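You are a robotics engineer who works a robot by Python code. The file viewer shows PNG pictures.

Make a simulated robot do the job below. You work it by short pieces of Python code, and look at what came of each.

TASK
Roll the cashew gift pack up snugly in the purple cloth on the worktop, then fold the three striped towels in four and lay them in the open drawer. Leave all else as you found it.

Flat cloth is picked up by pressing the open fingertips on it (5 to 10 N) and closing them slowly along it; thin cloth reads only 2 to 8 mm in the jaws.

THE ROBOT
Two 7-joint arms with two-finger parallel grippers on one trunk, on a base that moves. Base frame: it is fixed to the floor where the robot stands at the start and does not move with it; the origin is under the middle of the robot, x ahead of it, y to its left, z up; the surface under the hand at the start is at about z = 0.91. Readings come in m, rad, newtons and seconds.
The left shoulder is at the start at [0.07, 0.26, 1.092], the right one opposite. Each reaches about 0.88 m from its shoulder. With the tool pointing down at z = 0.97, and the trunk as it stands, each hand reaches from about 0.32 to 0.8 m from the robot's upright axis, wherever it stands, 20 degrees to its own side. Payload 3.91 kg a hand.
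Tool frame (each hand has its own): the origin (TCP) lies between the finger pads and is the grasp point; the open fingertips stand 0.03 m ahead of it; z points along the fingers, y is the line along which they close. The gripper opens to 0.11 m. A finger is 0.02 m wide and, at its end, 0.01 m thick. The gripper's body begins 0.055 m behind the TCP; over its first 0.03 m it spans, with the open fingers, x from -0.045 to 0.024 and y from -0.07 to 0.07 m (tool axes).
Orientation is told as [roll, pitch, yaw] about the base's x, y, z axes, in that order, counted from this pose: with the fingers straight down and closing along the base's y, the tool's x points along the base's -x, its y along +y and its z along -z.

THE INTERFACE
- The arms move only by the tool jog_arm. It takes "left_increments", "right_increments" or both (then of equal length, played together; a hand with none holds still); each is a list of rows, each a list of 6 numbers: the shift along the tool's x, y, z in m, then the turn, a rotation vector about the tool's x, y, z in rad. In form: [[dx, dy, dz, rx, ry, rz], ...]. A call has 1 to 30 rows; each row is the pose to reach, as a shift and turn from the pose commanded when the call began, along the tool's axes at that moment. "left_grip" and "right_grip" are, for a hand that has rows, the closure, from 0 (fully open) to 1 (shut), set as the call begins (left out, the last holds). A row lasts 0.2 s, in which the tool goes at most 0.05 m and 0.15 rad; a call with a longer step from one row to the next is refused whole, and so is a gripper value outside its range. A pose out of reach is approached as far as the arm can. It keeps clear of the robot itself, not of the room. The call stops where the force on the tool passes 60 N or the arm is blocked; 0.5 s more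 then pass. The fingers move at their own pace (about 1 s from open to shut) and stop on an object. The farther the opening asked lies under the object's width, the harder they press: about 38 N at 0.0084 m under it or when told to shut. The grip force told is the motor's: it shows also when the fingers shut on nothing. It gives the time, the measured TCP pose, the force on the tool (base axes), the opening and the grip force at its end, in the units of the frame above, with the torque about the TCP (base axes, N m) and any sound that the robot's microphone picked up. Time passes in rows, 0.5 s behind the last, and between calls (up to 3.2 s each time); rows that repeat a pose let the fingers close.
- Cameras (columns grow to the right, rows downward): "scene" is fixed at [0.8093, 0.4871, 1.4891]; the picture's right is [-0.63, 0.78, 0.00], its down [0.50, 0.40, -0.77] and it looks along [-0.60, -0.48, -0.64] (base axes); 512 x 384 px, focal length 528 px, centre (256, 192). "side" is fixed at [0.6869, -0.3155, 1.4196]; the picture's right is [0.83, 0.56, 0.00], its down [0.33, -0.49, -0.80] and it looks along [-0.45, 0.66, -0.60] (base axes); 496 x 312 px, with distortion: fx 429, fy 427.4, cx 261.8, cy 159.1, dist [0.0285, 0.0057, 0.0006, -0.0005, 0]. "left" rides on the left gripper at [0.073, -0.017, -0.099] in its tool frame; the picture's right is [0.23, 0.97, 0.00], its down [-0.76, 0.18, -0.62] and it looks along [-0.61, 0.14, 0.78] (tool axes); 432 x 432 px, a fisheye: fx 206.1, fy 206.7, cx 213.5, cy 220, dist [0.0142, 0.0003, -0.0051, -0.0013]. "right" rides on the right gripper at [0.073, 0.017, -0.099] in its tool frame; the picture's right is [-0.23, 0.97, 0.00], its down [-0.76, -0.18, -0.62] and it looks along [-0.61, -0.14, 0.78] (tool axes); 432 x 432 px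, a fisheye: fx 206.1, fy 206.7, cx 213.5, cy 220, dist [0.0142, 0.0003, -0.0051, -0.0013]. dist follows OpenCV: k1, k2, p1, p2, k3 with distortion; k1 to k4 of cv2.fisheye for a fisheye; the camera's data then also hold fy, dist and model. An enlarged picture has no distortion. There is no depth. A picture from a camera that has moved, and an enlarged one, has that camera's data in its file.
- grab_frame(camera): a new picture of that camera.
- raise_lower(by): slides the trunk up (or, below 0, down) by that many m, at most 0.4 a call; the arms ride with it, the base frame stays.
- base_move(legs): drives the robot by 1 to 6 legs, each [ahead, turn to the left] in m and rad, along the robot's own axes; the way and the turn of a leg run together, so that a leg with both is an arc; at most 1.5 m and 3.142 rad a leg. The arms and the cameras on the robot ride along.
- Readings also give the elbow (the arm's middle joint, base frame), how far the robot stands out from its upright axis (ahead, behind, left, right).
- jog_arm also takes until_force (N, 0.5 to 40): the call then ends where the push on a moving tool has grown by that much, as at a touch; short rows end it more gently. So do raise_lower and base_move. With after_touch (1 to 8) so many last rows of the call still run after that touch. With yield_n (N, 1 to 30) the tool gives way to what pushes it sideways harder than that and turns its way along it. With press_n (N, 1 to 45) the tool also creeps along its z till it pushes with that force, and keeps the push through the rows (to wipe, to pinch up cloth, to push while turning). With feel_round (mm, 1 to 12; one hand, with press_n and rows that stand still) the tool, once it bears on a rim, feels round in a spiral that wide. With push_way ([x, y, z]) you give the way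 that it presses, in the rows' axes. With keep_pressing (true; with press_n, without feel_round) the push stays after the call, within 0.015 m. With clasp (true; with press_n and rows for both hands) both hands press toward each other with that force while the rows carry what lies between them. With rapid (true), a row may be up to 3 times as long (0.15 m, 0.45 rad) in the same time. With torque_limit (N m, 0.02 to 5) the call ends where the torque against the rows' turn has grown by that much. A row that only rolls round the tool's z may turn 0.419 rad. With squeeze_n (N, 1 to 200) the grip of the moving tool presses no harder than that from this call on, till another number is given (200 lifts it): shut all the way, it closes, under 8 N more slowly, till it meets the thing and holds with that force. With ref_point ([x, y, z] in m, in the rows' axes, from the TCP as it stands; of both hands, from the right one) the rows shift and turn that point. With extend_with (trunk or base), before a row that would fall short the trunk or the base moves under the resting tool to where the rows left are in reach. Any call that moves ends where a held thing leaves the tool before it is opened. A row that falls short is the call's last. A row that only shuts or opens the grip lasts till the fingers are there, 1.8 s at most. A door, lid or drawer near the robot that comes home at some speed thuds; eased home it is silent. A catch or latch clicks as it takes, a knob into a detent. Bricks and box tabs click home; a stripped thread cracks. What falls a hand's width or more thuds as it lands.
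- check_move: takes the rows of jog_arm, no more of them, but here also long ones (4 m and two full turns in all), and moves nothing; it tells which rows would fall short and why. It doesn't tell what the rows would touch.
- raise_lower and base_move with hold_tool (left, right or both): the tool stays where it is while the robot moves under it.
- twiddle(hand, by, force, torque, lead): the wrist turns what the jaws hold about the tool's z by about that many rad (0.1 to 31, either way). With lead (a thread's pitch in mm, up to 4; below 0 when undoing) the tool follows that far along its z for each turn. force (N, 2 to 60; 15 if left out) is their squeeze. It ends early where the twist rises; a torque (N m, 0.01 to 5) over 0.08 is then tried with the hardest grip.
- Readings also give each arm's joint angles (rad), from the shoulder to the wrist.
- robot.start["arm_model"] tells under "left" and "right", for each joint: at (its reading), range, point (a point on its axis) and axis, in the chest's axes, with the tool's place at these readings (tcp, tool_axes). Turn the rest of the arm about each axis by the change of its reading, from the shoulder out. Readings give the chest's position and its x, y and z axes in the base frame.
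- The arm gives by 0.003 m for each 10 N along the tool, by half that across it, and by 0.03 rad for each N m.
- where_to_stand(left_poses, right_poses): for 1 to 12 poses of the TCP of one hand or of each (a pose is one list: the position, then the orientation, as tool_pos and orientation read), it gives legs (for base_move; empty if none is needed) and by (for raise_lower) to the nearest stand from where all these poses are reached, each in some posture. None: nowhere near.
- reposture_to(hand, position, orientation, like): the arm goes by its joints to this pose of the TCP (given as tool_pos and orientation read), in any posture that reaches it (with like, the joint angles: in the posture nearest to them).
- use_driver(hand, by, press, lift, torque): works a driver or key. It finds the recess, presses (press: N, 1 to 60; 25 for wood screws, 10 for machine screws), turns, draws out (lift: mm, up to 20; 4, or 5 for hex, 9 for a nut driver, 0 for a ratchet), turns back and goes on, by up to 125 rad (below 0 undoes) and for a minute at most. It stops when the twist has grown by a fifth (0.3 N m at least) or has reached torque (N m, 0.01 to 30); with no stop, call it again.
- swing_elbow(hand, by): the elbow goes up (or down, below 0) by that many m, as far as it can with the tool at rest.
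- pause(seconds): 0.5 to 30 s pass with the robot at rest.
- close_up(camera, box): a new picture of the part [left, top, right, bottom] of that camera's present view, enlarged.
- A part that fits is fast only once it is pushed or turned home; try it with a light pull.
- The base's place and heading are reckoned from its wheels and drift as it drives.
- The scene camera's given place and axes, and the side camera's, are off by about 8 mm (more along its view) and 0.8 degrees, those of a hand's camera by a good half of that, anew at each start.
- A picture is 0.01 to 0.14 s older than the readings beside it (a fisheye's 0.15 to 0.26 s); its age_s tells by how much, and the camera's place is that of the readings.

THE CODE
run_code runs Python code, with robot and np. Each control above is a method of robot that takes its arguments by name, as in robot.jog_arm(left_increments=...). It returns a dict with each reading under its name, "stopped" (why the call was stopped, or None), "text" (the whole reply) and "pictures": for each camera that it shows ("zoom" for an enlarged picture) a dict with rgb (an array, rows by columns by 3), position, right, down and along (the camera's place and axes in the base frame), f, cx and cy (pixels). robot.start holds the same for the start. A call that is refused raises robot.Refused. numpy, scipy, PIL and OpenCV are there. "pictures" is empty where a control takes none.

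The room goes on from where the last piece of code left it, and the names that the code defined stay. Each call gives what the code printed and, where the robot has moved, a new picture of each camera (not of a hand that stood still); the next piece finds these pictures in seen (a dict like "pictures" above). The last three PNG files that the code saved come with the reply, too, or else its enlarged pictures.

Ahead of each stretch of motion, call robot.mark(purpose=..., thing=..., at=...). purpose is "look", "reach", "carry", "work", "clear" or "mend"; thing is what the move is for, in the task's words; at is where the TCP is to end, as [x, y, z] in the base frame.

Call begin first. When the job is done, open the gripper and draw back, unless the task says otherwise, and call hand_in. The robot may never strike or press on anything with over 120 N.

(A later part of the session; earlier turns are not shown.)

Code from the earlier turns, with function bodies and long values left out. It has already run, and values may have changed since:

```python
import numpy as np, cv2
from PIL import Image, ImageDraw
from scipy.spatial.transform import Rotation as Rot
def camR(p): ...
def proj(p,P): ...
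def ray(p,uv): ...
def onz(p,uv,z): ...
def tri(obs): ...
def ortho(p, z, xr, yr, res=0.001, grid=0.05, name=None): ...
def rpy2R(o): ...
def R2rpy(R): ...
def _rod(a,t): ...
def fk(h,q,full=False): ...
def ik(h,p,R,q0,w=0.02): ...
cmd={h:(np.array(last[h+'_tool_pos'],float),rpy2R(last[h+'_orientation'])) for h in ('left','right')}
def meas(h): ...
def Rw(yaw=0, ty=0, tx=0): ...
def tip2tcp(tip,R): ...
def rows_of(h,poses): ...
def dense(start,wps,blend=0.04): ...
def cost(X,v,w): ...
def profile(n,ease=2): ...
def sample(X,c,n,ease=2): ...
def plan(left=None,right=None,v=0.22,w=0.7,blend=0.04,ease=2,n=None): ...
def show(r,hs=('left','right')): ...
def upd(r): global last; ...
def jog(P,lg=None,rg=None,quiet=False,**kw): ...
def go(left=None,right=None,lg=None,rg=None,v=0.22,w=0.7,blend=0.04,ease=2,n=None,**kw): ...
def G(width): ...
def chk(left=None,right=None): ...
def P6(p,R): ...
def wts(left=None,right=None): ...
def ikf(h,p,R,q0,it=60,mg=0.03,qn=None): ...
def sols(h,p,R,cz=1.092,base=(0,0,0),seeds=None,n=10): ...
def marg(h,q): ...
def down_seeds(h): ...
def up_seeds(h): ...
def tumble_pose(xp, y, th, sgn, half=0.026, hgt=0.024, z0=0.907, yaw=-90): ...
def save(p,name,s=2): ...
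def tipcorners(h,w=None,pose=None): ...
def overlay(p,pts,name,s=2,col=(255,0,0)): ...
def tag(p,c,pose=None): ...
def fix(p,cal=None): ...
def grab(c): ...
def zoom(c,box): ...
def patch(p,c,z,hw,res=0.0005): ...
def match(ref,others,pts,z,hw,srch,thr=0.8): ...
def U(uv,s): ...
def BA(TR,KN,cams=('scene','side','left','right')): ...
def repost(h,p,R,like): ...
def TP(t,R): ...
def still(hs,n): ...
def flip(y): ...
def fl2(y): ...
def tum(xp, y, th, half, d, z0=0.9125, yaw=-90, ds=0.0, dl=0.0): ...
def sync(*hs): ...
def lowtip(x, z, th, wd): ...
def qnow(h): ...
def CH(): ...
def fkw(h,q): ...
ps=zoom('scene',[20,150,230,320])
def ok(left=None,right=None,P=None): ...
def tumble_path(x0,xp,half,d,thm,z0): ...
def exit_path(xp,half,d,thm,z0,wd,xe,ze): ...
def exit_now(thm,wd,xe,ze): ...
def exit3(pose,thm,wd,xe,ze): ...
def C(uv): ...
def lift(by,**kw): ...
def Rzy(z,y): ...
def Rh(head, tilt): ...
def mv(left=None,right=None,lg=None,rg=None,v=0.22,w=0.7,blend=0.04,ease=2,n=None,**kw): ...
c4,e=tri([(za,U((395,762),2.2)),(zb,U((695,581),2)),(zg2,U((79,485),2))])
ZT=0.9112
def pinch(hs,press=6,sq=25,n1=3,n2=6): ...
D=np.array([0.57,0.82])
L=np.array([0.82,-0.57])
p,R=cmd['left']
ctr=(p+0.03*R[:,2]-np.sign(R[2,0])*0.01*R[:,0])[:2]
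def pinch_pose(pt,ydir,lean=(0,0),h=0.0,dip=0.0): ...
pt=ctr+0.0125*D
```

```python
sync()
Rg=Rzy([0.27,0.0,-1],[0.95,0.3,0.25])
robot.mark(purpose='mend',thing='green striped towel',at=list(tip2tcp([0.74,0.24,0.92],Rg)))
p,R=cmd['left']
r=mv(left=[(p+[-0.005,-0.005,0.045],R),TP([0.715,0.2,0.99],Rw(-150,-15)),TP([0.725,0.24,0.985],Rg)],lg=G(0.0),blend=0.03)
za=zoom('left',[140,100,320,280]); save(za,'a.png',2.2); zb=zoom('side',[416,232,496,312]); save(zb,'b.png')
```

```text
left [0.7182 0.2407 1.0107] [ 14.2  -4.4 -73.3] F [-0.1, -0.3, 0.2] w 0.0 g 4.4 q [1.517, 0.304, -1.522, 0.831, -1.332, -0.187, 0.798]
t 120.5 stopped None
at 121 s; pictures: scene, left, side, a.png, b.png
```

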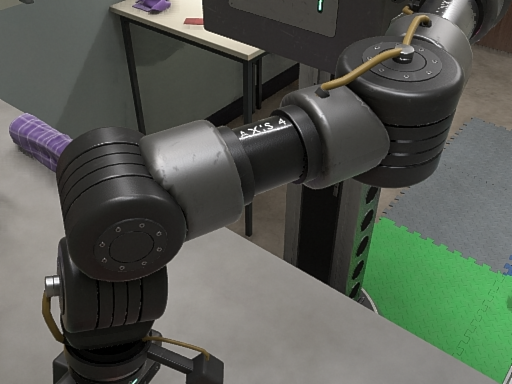

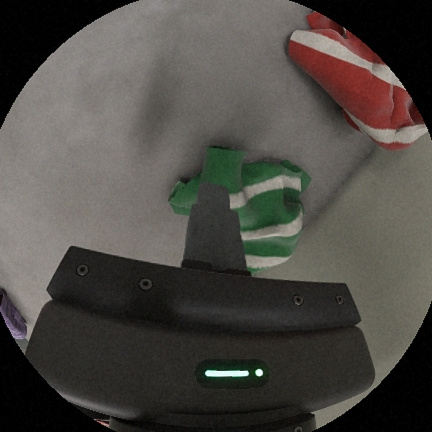

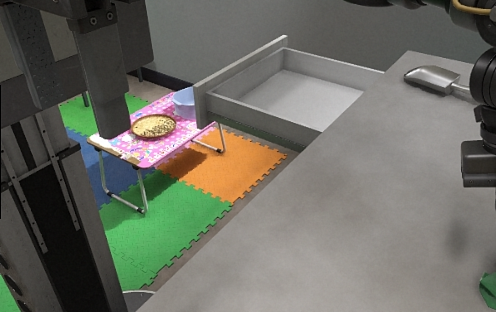

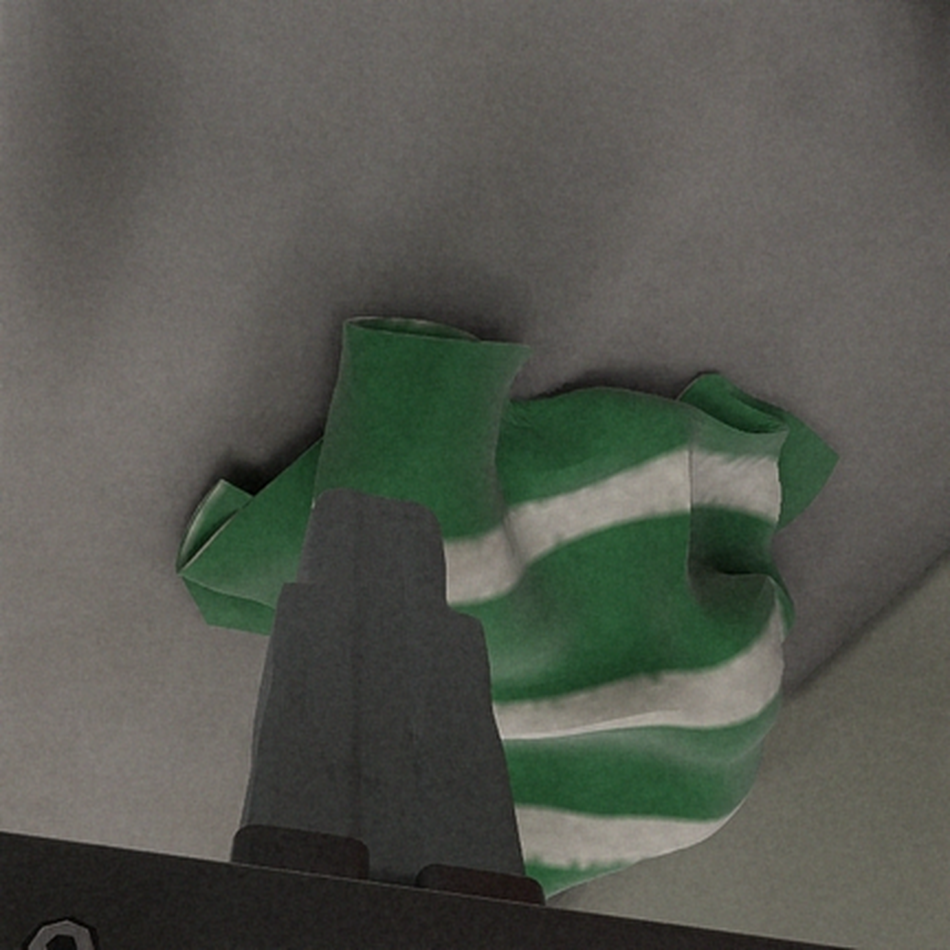

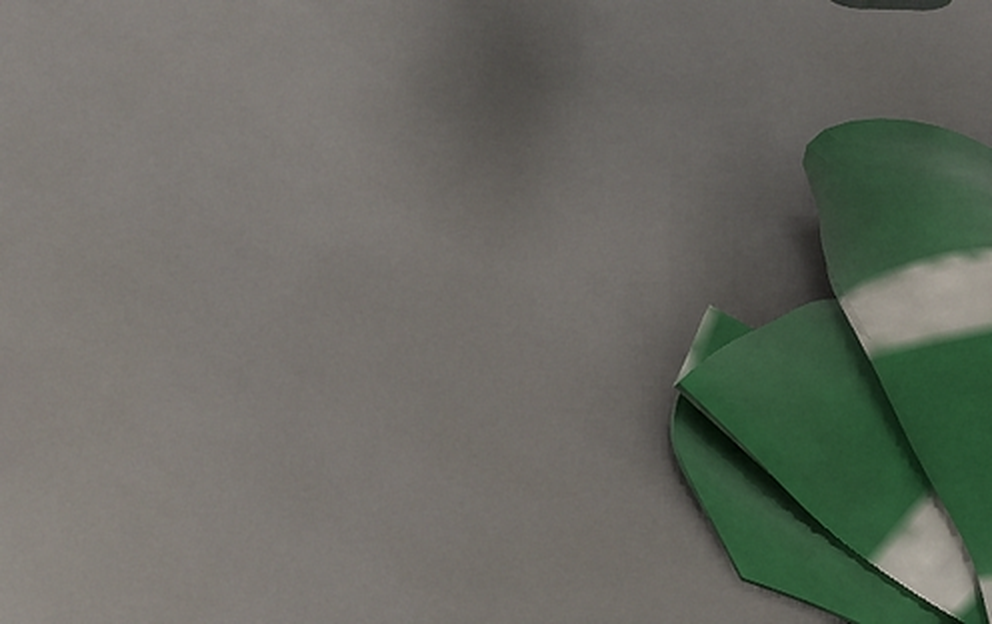

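```python
a,e=tri([(za,U((345,322),2.2)),(zb,U((806,152),2))]); print(a,e)
b=onz(za,U((528,346),2.2),a[2]+0.004); c=onz(za,U((420,420),2.2),a[2]+0.01); print(b,c)
t=(a+b)/2*0.45+c*0.55; t[2]=0.9195; t[0]+=0.002
print(t)
sync()
r=mv(left=[TP(t+[-0.012,0,0.04],Rg),TP(t,Rg)],lg=G(0.06),squeeze_n=200,v=0.08,blend=0.01,ease=1)
save(zoom('left',[140,110,300,270]),'a.png')
r=jog(still(['left'],1),lg=1,squeeze_n=30)
save(zoom('left',[140,110,300,270]),'b.png')
```

```text
[0.7269 0.2552 0.9268] [0.0004 0.0004]
[0.7626 0.268  0.9308] [0.747  0.2467 0.9368]
[0.748  0.2534 0.9195]
left [0.7392 0.2536 0.9487] [ 14.   -4.5 -73.4] F [0.4, 0.4, 1.1] w 0.0604 g 0.8 q [1.436, 0.18, -1.609, 0.475, -1.178, -0.077, 0.586]
t 122.3 stopped None
left [0.7396 0.2533 0.949 ] [ 14.5  -4.2 -73.5] F [0.7, 0.1, 0.2] w 0.0041 g 33.0 q [1.436, 0.188, -1.604, 0.499, -1.176, -0.094, 0.595]
t 124.5 stopped None
at 125 s; pictures: scene, left, side, a.png, b.png
```

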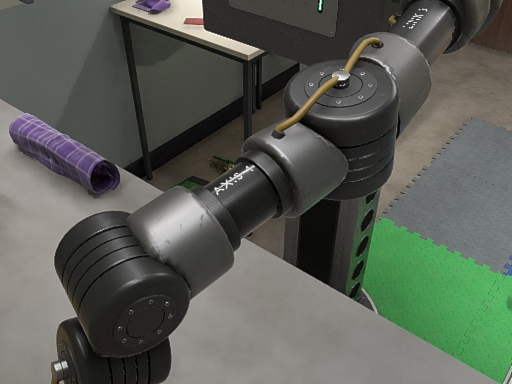

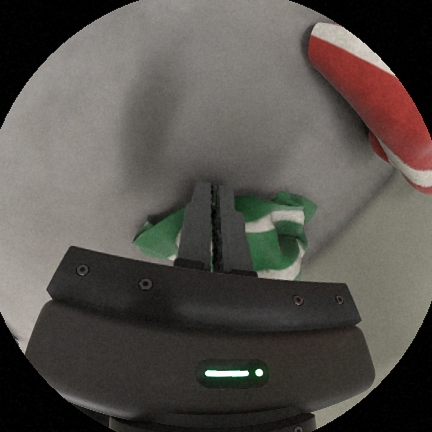

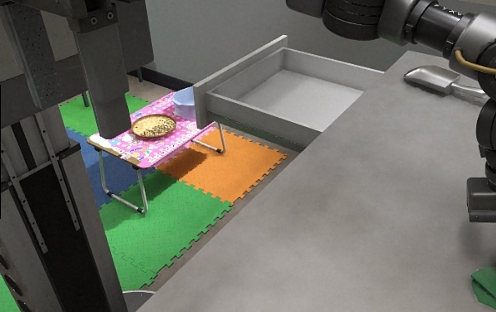

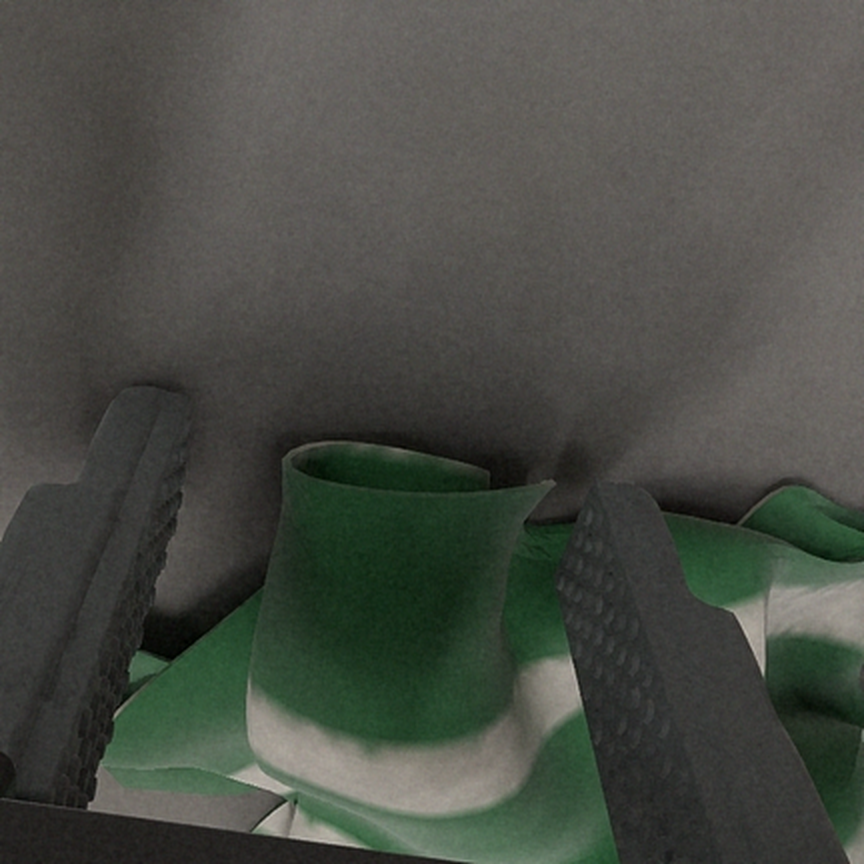

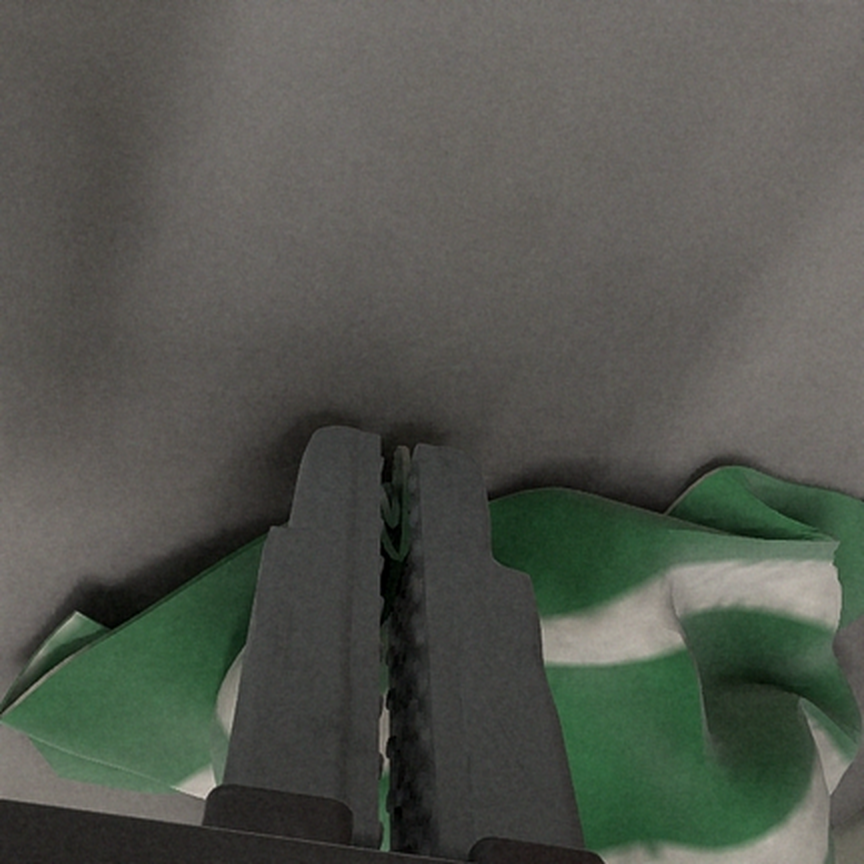

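```python
pr=grab('right'); save(pr,'c.png',2.4)
sync()
p,R=cmd['left']
Rhang=Rw(-90,0,-25)
robot.mark(purpose='carry',thing='green striped towel',at=list(tip2tcp([0.50,0.17,1.36],Rhang)))
r=mv(left=[(p+[-0.03,-0.01,0.1],R),TP([0.62,0.2,1.22],Rw(-85,-12,-10)),TP([0.50,0.17,1.36],Rhang)],blend=0.08)
```

```text
left [0.5014 0.1826 1.3881] [ -0.3 -25.  -90. ] F [0.8, 0.3, 0.3] w 0.0039 g 33.3 q [2.477, 0.539, -1.948, 1.566, -1.213, 0.983, 1.23]
t 127.8 stopped None
at 128 s; pictures: scene, left, side, c.png
```

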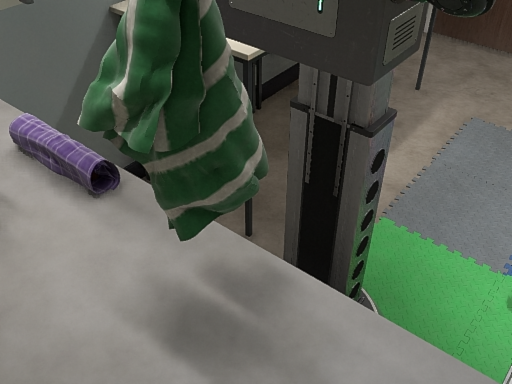

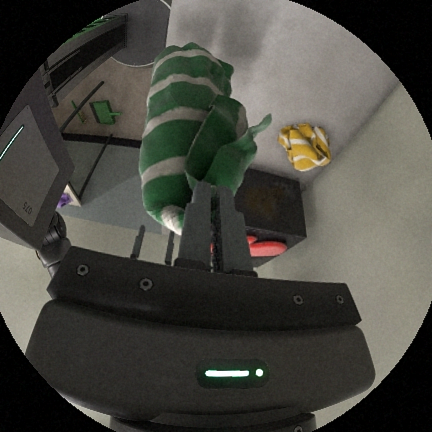

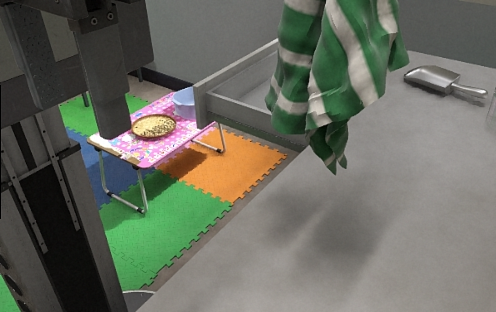

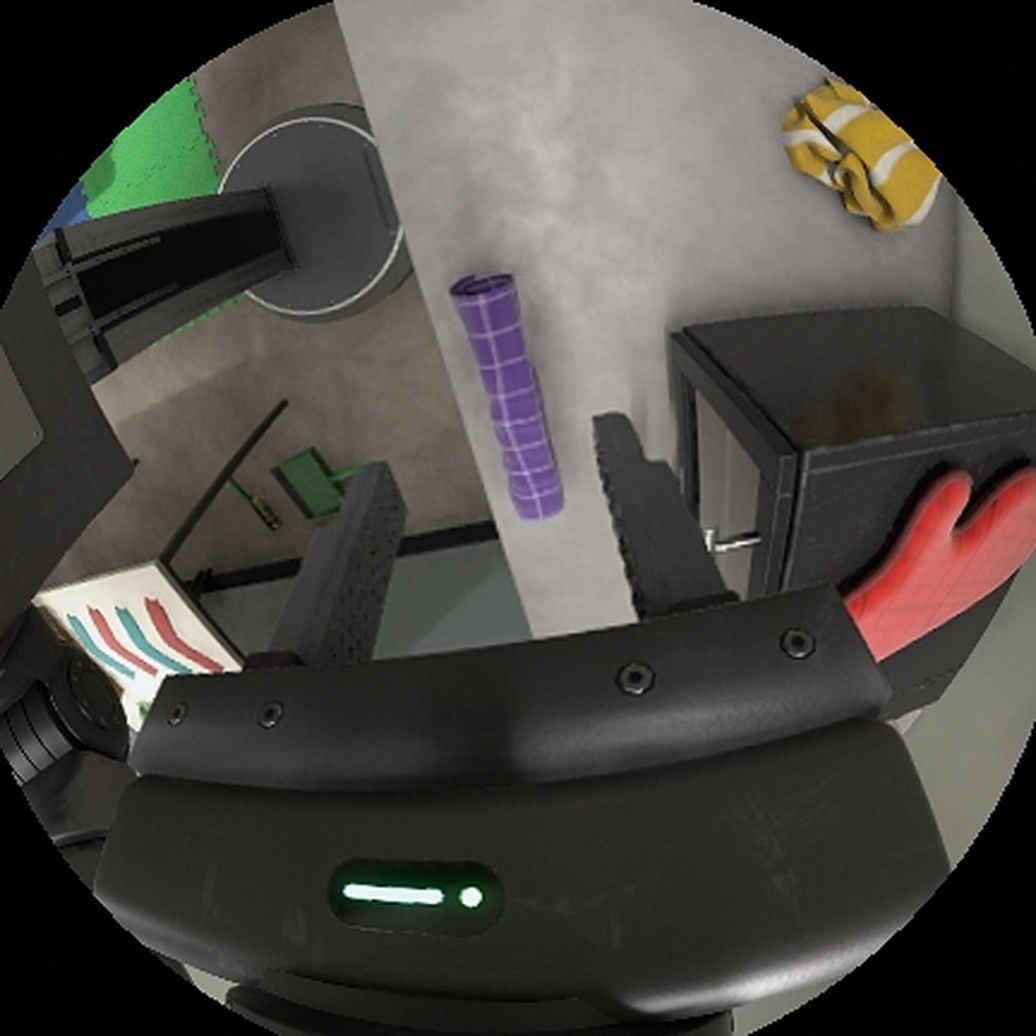

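```python
d=ray(pr,U((778,457),2.4)); o=pr['position']; b=onz(pr,U((670,335),2.4),0.925); t=(b[0]-o[0])/d[0]; print('oven',b,o+d*t, onz(pr,U((705,541),2.4),1.1))
def pair(bs,bd,s=2):
    global ps,pd
    ps=zoom('scene',bs); pd=zoom('side',bd); save(ps,'a.png',s); save(pd,'b.png',s)
def T2(a,b,s=2):
    X,e=tri([(ps,U(a,s)),(pd,U(b,s))]); print(X,e[0].round(4)); return X
pair([20,0,340,250],[220,0,470,185])
```

```text
oven [ 0.5749 -0.2458  0.925 ] [ 0.5749 -0.2472  1.1575] [ 0.5478 -0.3552  1.1   ]
at 131 s; pictures: a.png, b.png
```

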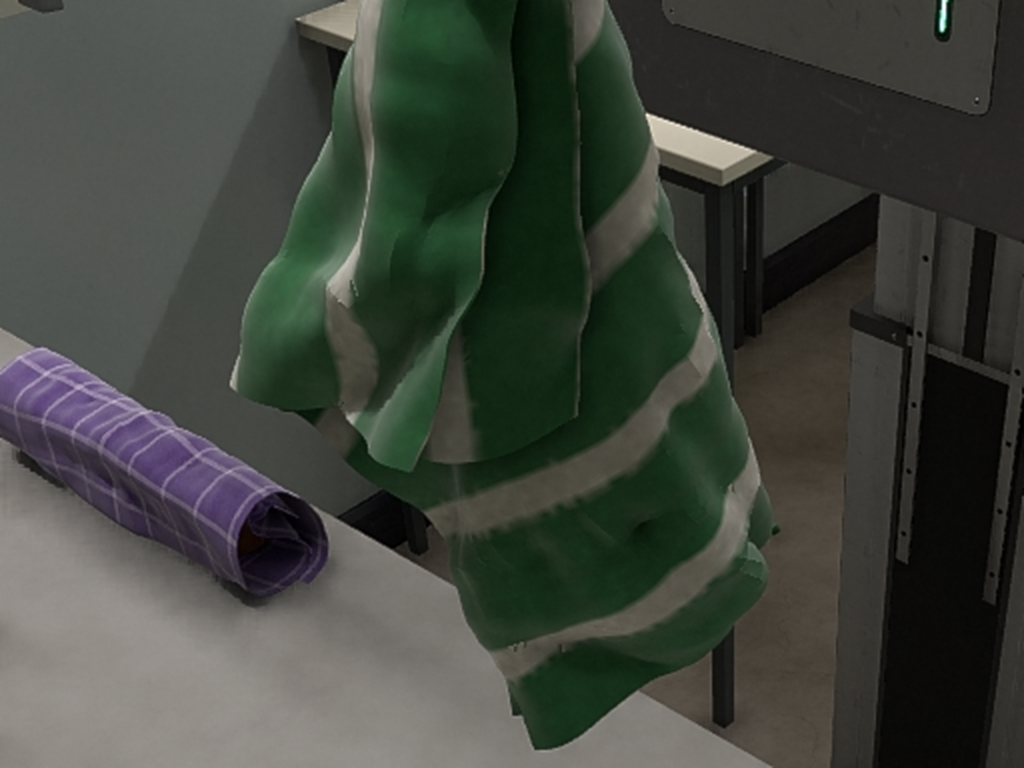

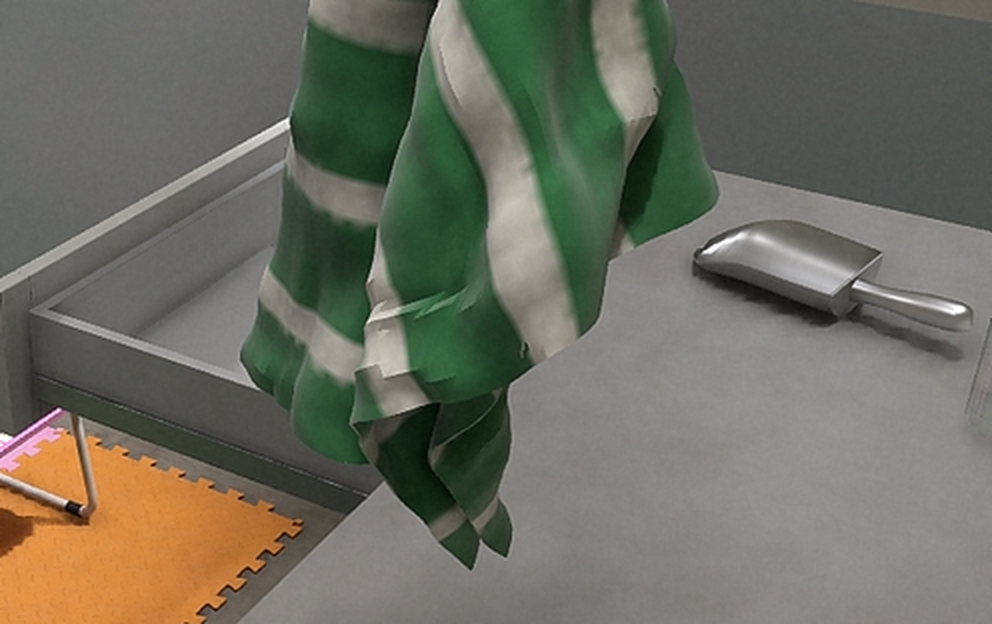

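```python
pair([20,0,340,250],[220,0,470,185]); pl=zoom('left',[120,25,300,205]); save(pl,'c.png',2.2)
for a in ((577,415),(412,468)): T2(a,(718,195))
for b in ((472,570),(505,557)): T2((535,748),b); T2((513,712),b)
```

```text
[0.5407 0.2018 1.2241] 0.0199
[0.5627 0.1695 1.2233] 0.0003
[0.5058 0.1474 1.0497] 0.0025
[0.5078 0.136  1.0606] 0.0005
[0.5144 0.1546 1.0581] 0.0
[0.5161 0.1432 1.0686] 0.0029
at 131 s; pictures: a.png, b.png, c.png
```

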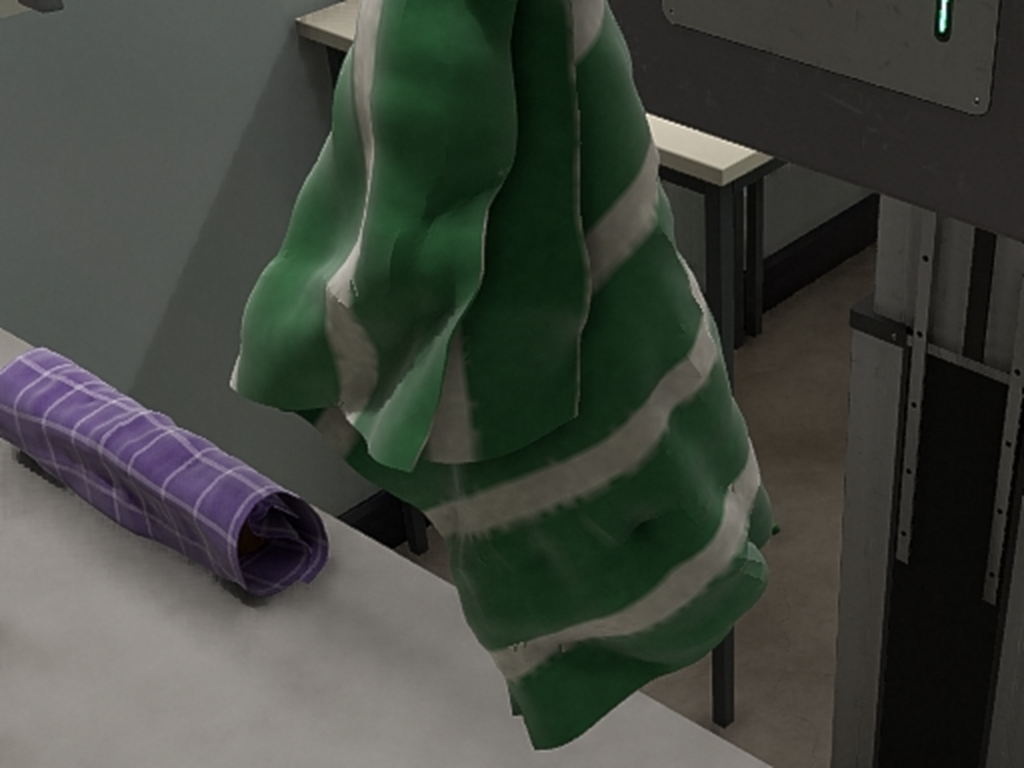

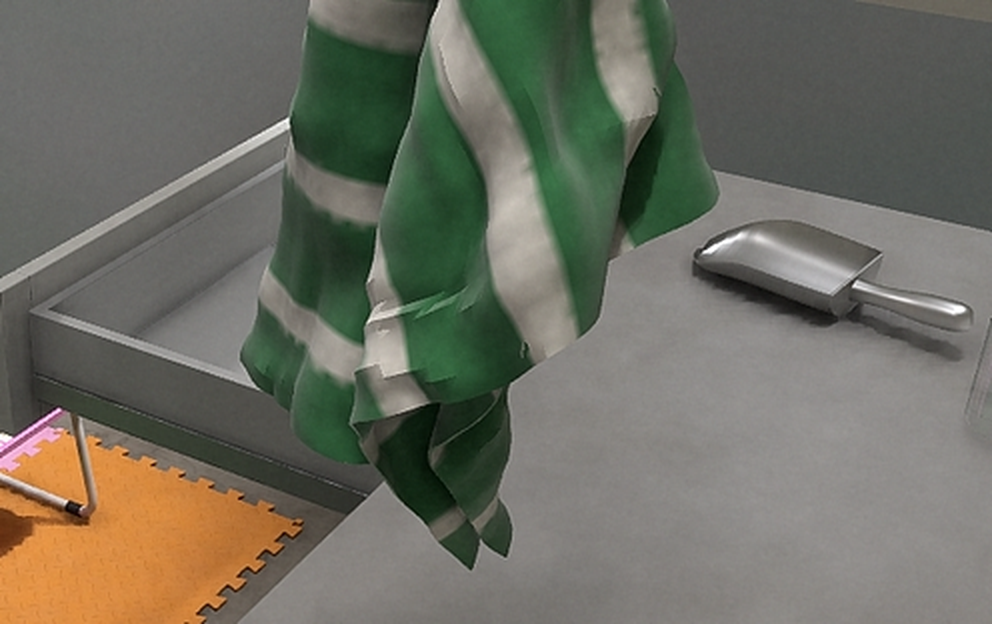

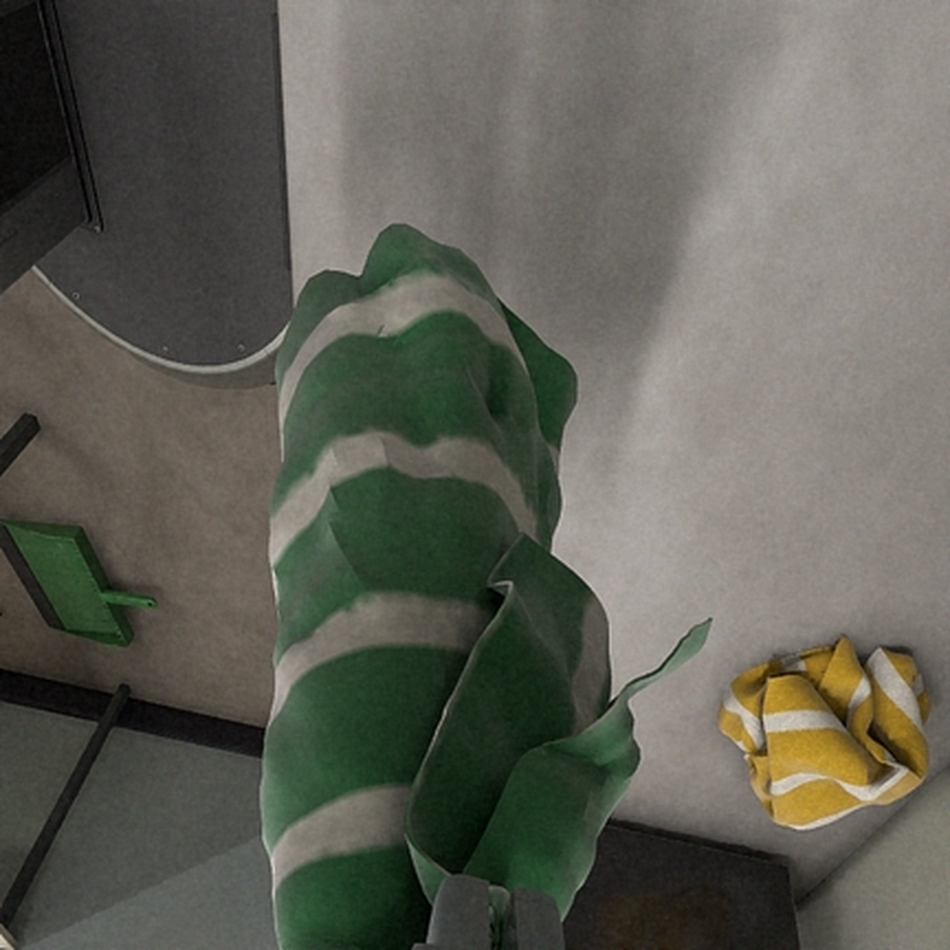

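```python
print(tri([(ps,U((412,468),2)),(pl,U((711,619),2.2))]), tri([(ps,U((368,452),2)),(pl,U((630,690),2.2))]))
sync()
RL=Rw(-195,0,-15); RR=Rw(-90,0,80)
robot.mark(purpose='reach',thing='green striped towel',at=list(tip2tcp([0.50,0.125,1.23],RR)))
r=mv(left=[TP([0.49,0.17,1.36],RL)],right=[TP([0.46,-0.07,1.24],Rw(-90,0,40)),TP([0.48,0.02,1.24],RR)],rg=G(0.05),squeeze_n=200,w=0.6)
print(r['left_width'])
```

```text
(array([0.5627, 0.1684, 1.2239]), array([0.0012, 0.0012])) (array([0.5504, 0.1276, 1.2076]), array([0.0043, 0.0043]))
left [0.49   0.177  1.3897] [ 14.5   3.5 165.7] F [0.9, 0.1, 0.0] w 0.0037 g 33.0 q [2.616, 0.398, -2.161, 1.587, -1.136, 1.054, -0.581]
right [ 0.4798 -0.0097  1.2454] [ -0.7  79.9 -90.4] F [0.6, 0.1, 0.5] w 0.0502 g 0.0 q [1.649, 0.721, -1.691, 2.046, -0.087, 0.253, -1.593]
t 135.0 stopped None
0.0037
at 135 s; pictures: scene, right, left, side
```

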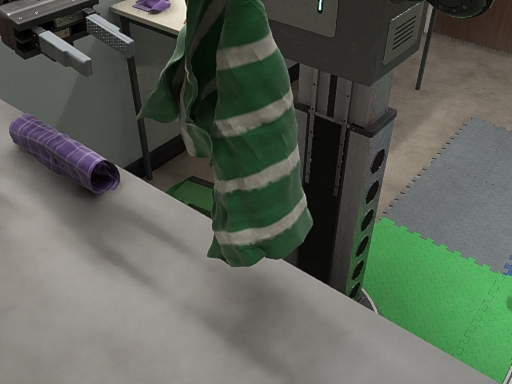

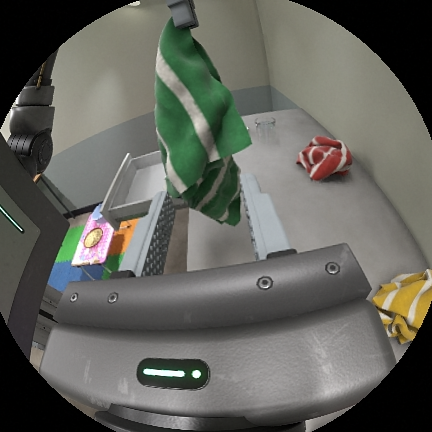

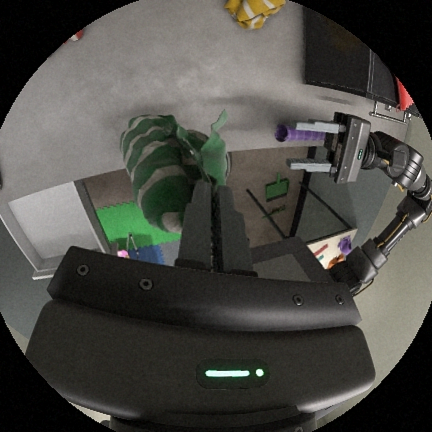

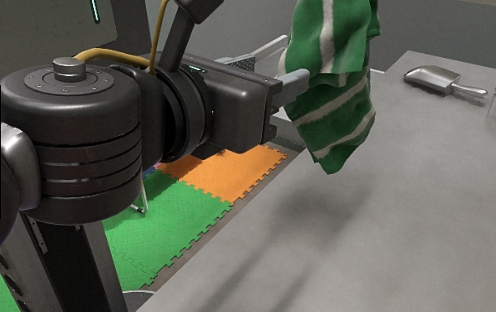

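```python
ps=zoom('scene',[90,10,290,160]); pl=zoom('left',[150,90,270,210]); pr=zoom('right',[135,50,275,210]); pd=zoom('side',[270,0,420,110])
def sheet(pics,name,s=1.5):
    ims=[Image.fromarray(p['rgb']).resize((int(p['rgb'].shape[1]*s),int(p['rgb'].shape[0]*s)),Image.LANCZOS) for p in pics]
    W=sum(i.width for i in ims); H=max(i.height for i in ims); o=Image.new('RGB',(W,H)); x=0
    for i in ims: o.paste(i,(x,0)); x+=i.width
    o.save(name)
save(ps,'a.png'); save(pl,'b.png'); save(pr,'c.png')
```

```text
at 138 s; pictures: a.png, b.png, c.png
```

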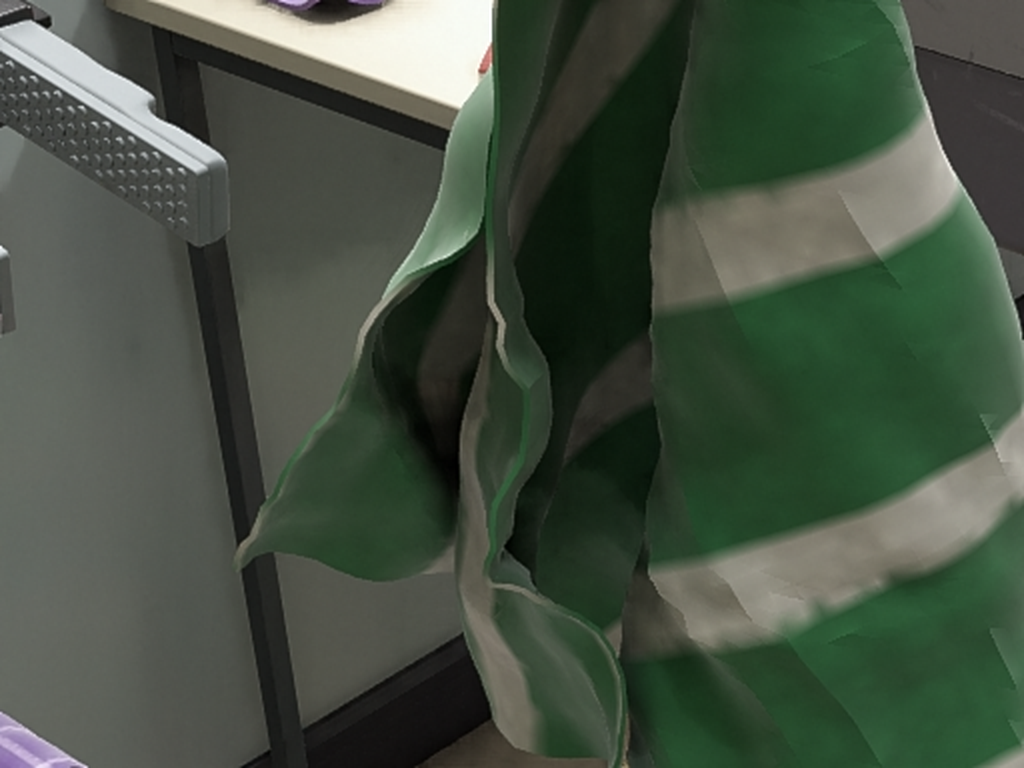

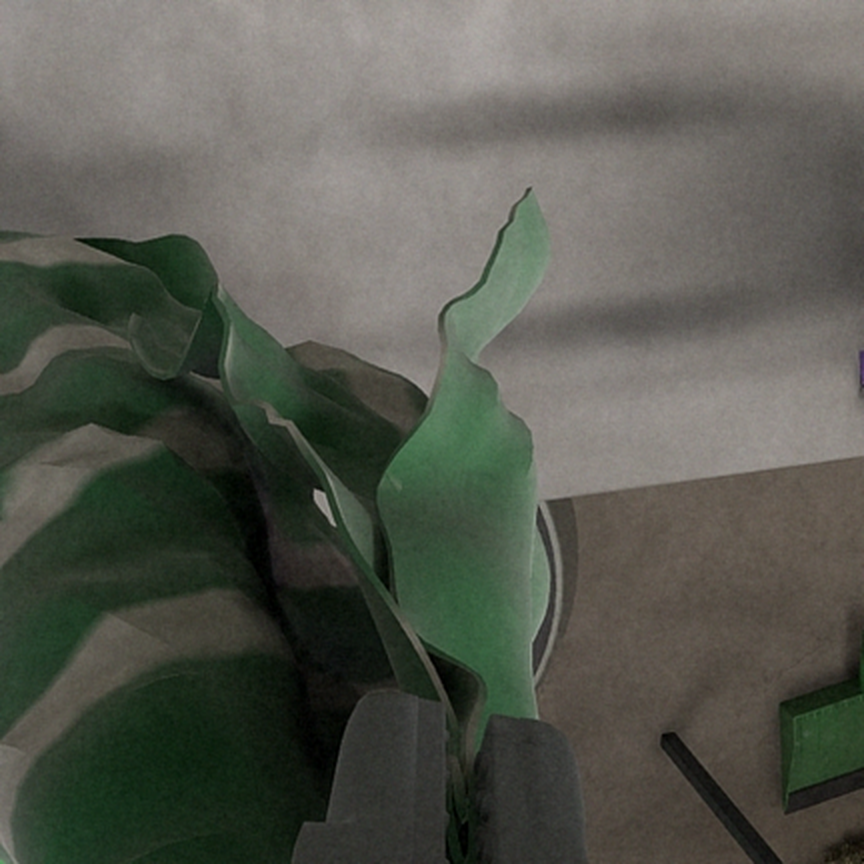

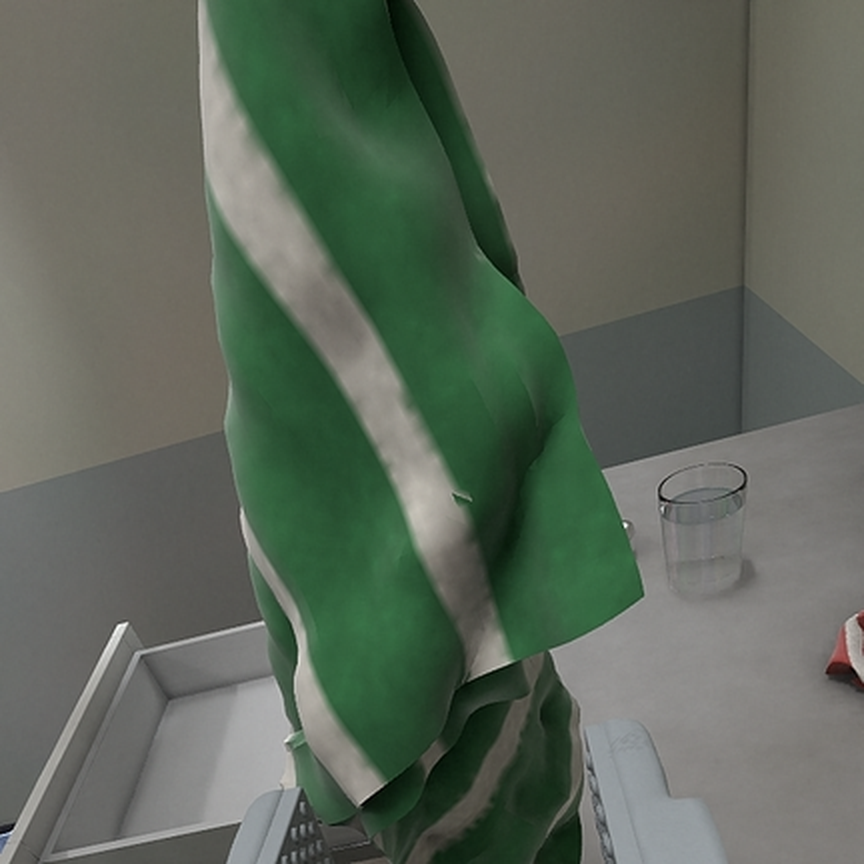

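```python
def T3(*obs,s=2):
    X,e=tri([(p,U(uv,s)) for p,uv in obs]); print(X,e.round(4)); return X
K=T3((ps,(238,568)),(pl,(530,187)),(pr,(644,597)))
a=T3((ps,(420,573)),(pr,(514,660)))
b=T3((ps,(352,375)),(pl,(445,310)),(pr,(578,410)))
n=np.cross(a-K,b-K); n/=np.linalg.norm(n); print(a-K,b-K,n)
g=onz(pr,U((703,585),2),0.912); print('glass',g)
```

```text
[0.529  0.1155 1.2193] [0.0004 0.0008 0.001 ]
[0.4909 0.1255 1.2031] [0. 0.]
[0.5185 0.143  1.2626] [0.0032 0.0011 0.0033]
[-0.0381  0.0099 -0.0161] [-0.0105  0.0274  0.0433] [ 0.3922  0.8171 -0.4224]
glass [0.6608 0.6603 0.912 ]
at 138 s; pictures: none, as the robot has not moved
```

```python
def unit(v): v=np.array(v,float); return v/np.linalg.norm(v)
def air_pose(K,a,b,head,pitch,roll_gain=1.0,depth=0.012,over=0.010,sgn=None):
    A=unit(a-K); B=unit(b-K); n=unit(np.cross(A,B)); Gp=K+depth*(A+B)
    h=np.radians(head); t=np.radians(pitch); z=np.array([np.cos(h)*np.cos(t),np.sin(h)*np.cos(t),-np.sin(t)])
    yh=unit(np.cross(z,[0,0,1.]))*(sgn or 1)
    if n@yh<0: n=-n
    y=unit(n-z*(n@z)); y=unit(yh*(1-roll_gain)+y*roll_gain); R=Rzy(z,y)
    print('misalign',np.degrees(np.arccos(abs(n@R[:,1]))).round())
    return Gp+over*z,R
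sync()
for head,pitch in ((120,5),(130,5),(140,5),(150,5)):
    t,R=air_pose(K,a,b,head,pitch)
    print(head,ok(P=plan(right=[TP(t-0.07*R[:,2],R),TP(t,R)])), t-0.22*R[:,2])
```

```text
misalign 33.0
120 True [ 0.6204 -0.0565  1.243 ]
misalign 24.0
130 True [ 0.6503 -0.0356  1.243 ]
misalign 15.0
140 True [ 0.6761 -0.0098  1.243 ]
misalign 6.0
right hand would fall short: row 9, 10, 11 (row 9: joint 6 at its end (1 is at the shoulder); short by 0.012 m and 0.087 rad; another posture of the arm reaches the last pose; with extend_with the robot looks for a place from which the rows are in reach)
150 False [0.697 0.02  1.243]
at 138 s; pictures: scene, side
```

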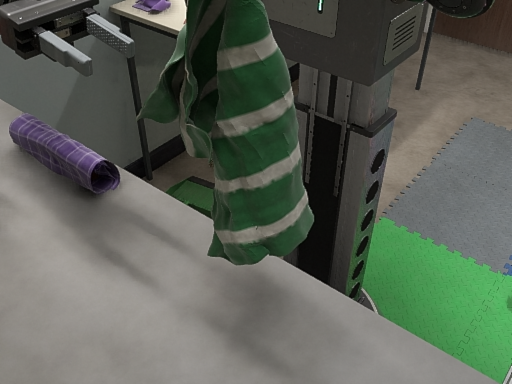

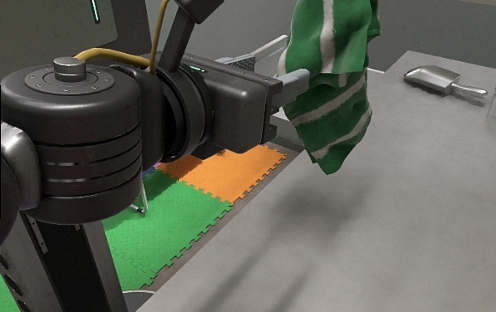

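```python
t,R=air_pose(K,a,b,126,5)
robot.mark(purpose='reach',thing='green striped towel',at=list(tip2tcp(t,R)))
r=mv(right=[TP(t-0.06*R[:,2],R),TP(t,R)],rg=G(0.036),v=0.12,blend=0.03)
save(zoom('right',[150,120,290,260]),'a.png'); save(zoom('scene',[70,40,230,160]),'b.png'); save(zoom('left',[160,70,290,200]),'c.png')
```

```text
misalign 28.0
right [0.5263 0.1087 1.2273] [ -78.8   64.  -133.9] F [0.8, -0.3, 0.1] w 0.0362 g 0.2 q [1.539, 0.155, -1.634, 1.164, -0.155, 1.18, -1.339]
t 140.1 stopped None
at 141 s; pictures: scene, right, side, a.png, b.png, c.png
```

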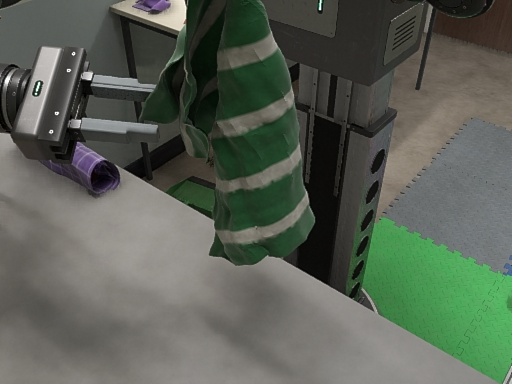

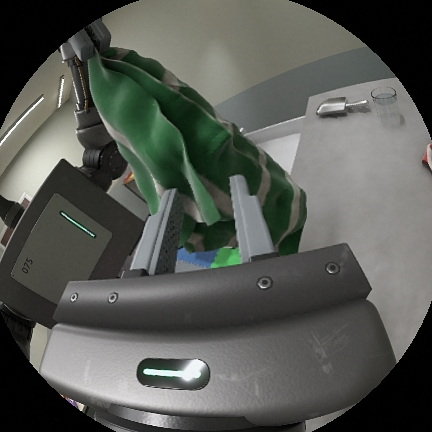

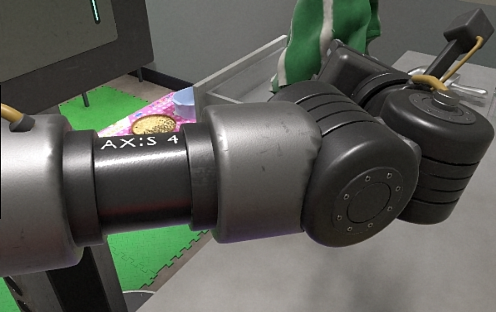

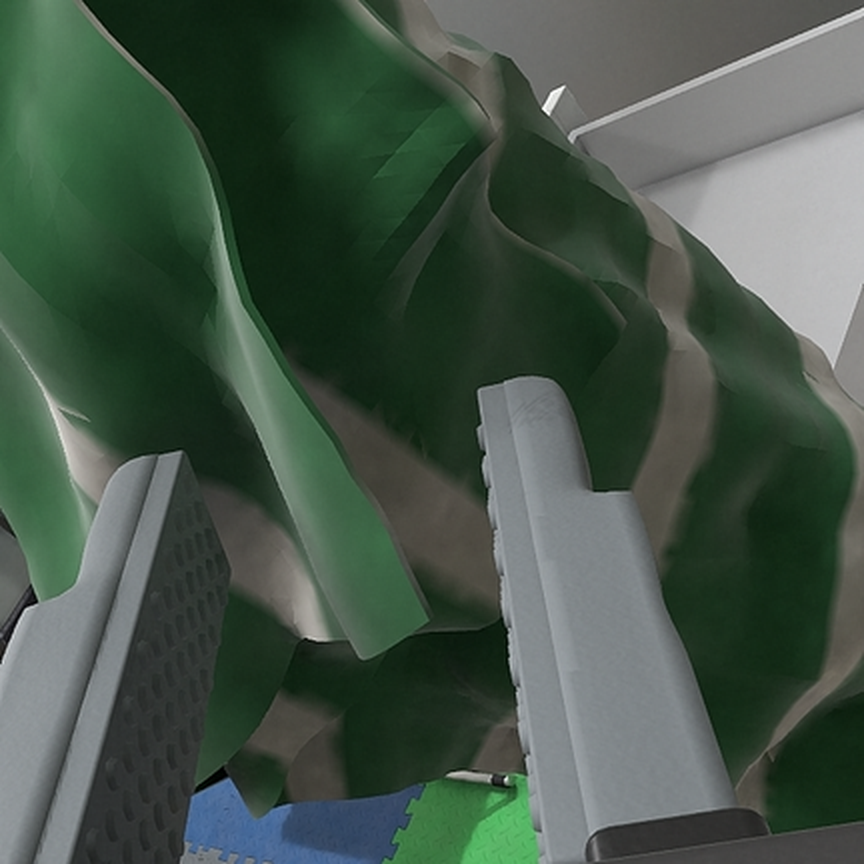

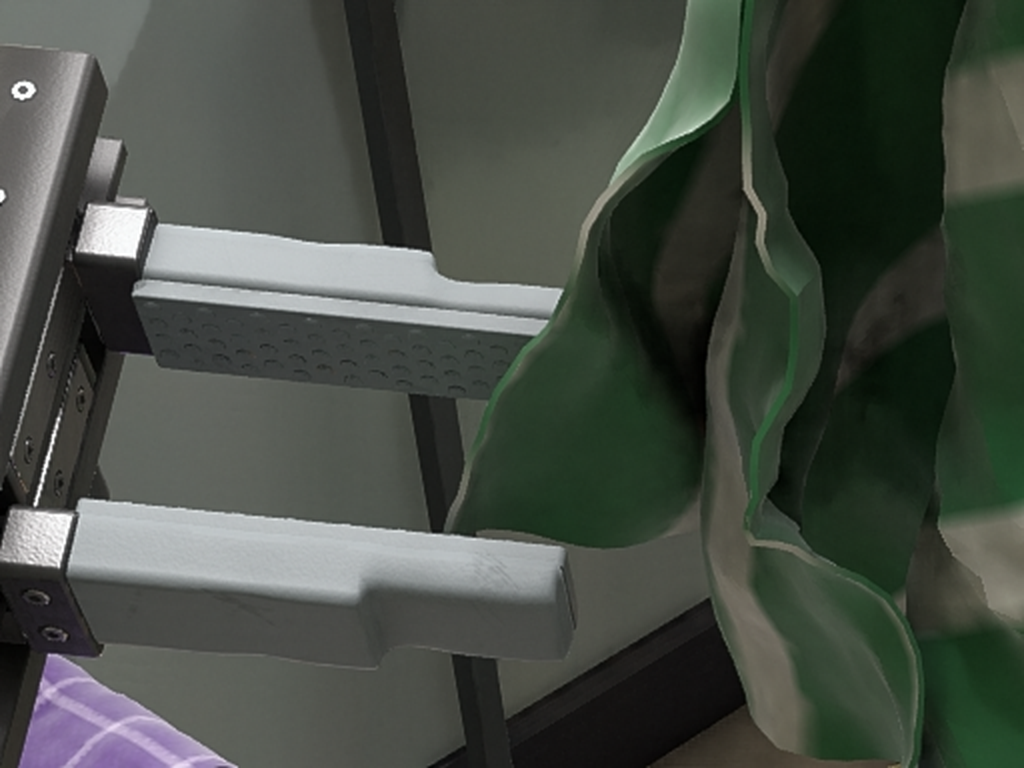

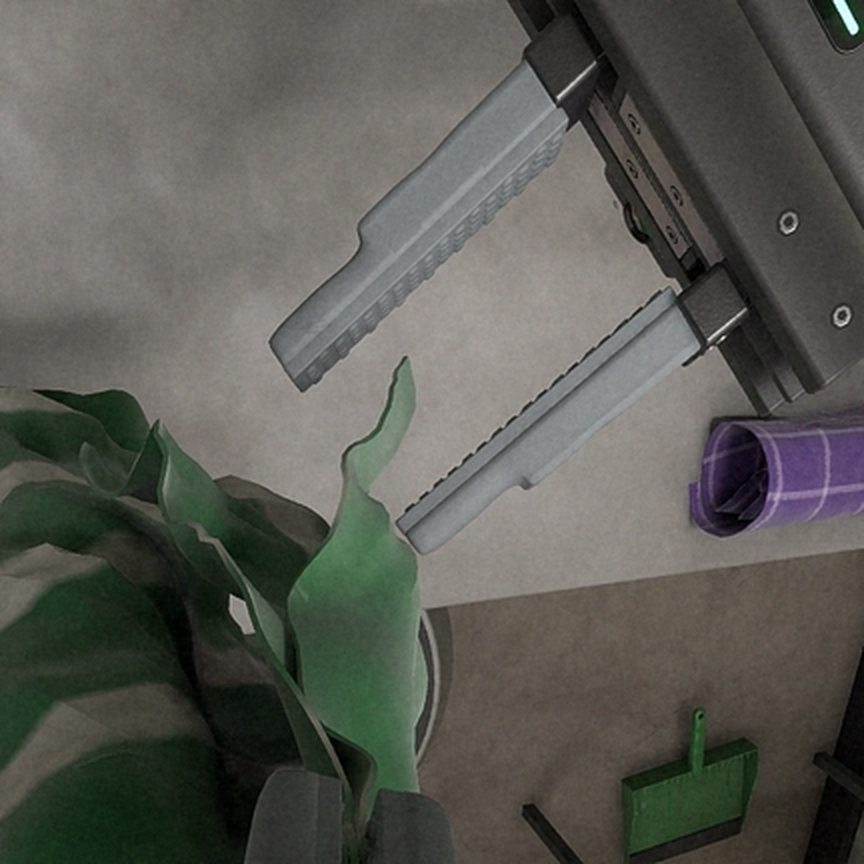

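```python
robot.mark(purpose='work',thing='green striped towel',at=list(cmd['right'][0]))
r=jog(still(['right'],1),rg=1)
save(zoom('right',[150,120,290,260]),'a.png'); save(zoom('scene',[70,40,230,160]),'b.png')
```

```text
right [0.5269 0.109  1.2265] [ -78.8   63.9 -133.9] F [0.7, -0.3, 0.4] w 0.0019 g 37.7 q [1.539, 0.154, -1.634, 1.161, -0.155, 1.182, -1.339]
t 141.9 stopped None
at 142 s; pictures: scene, right, side, a.png, b.png
```

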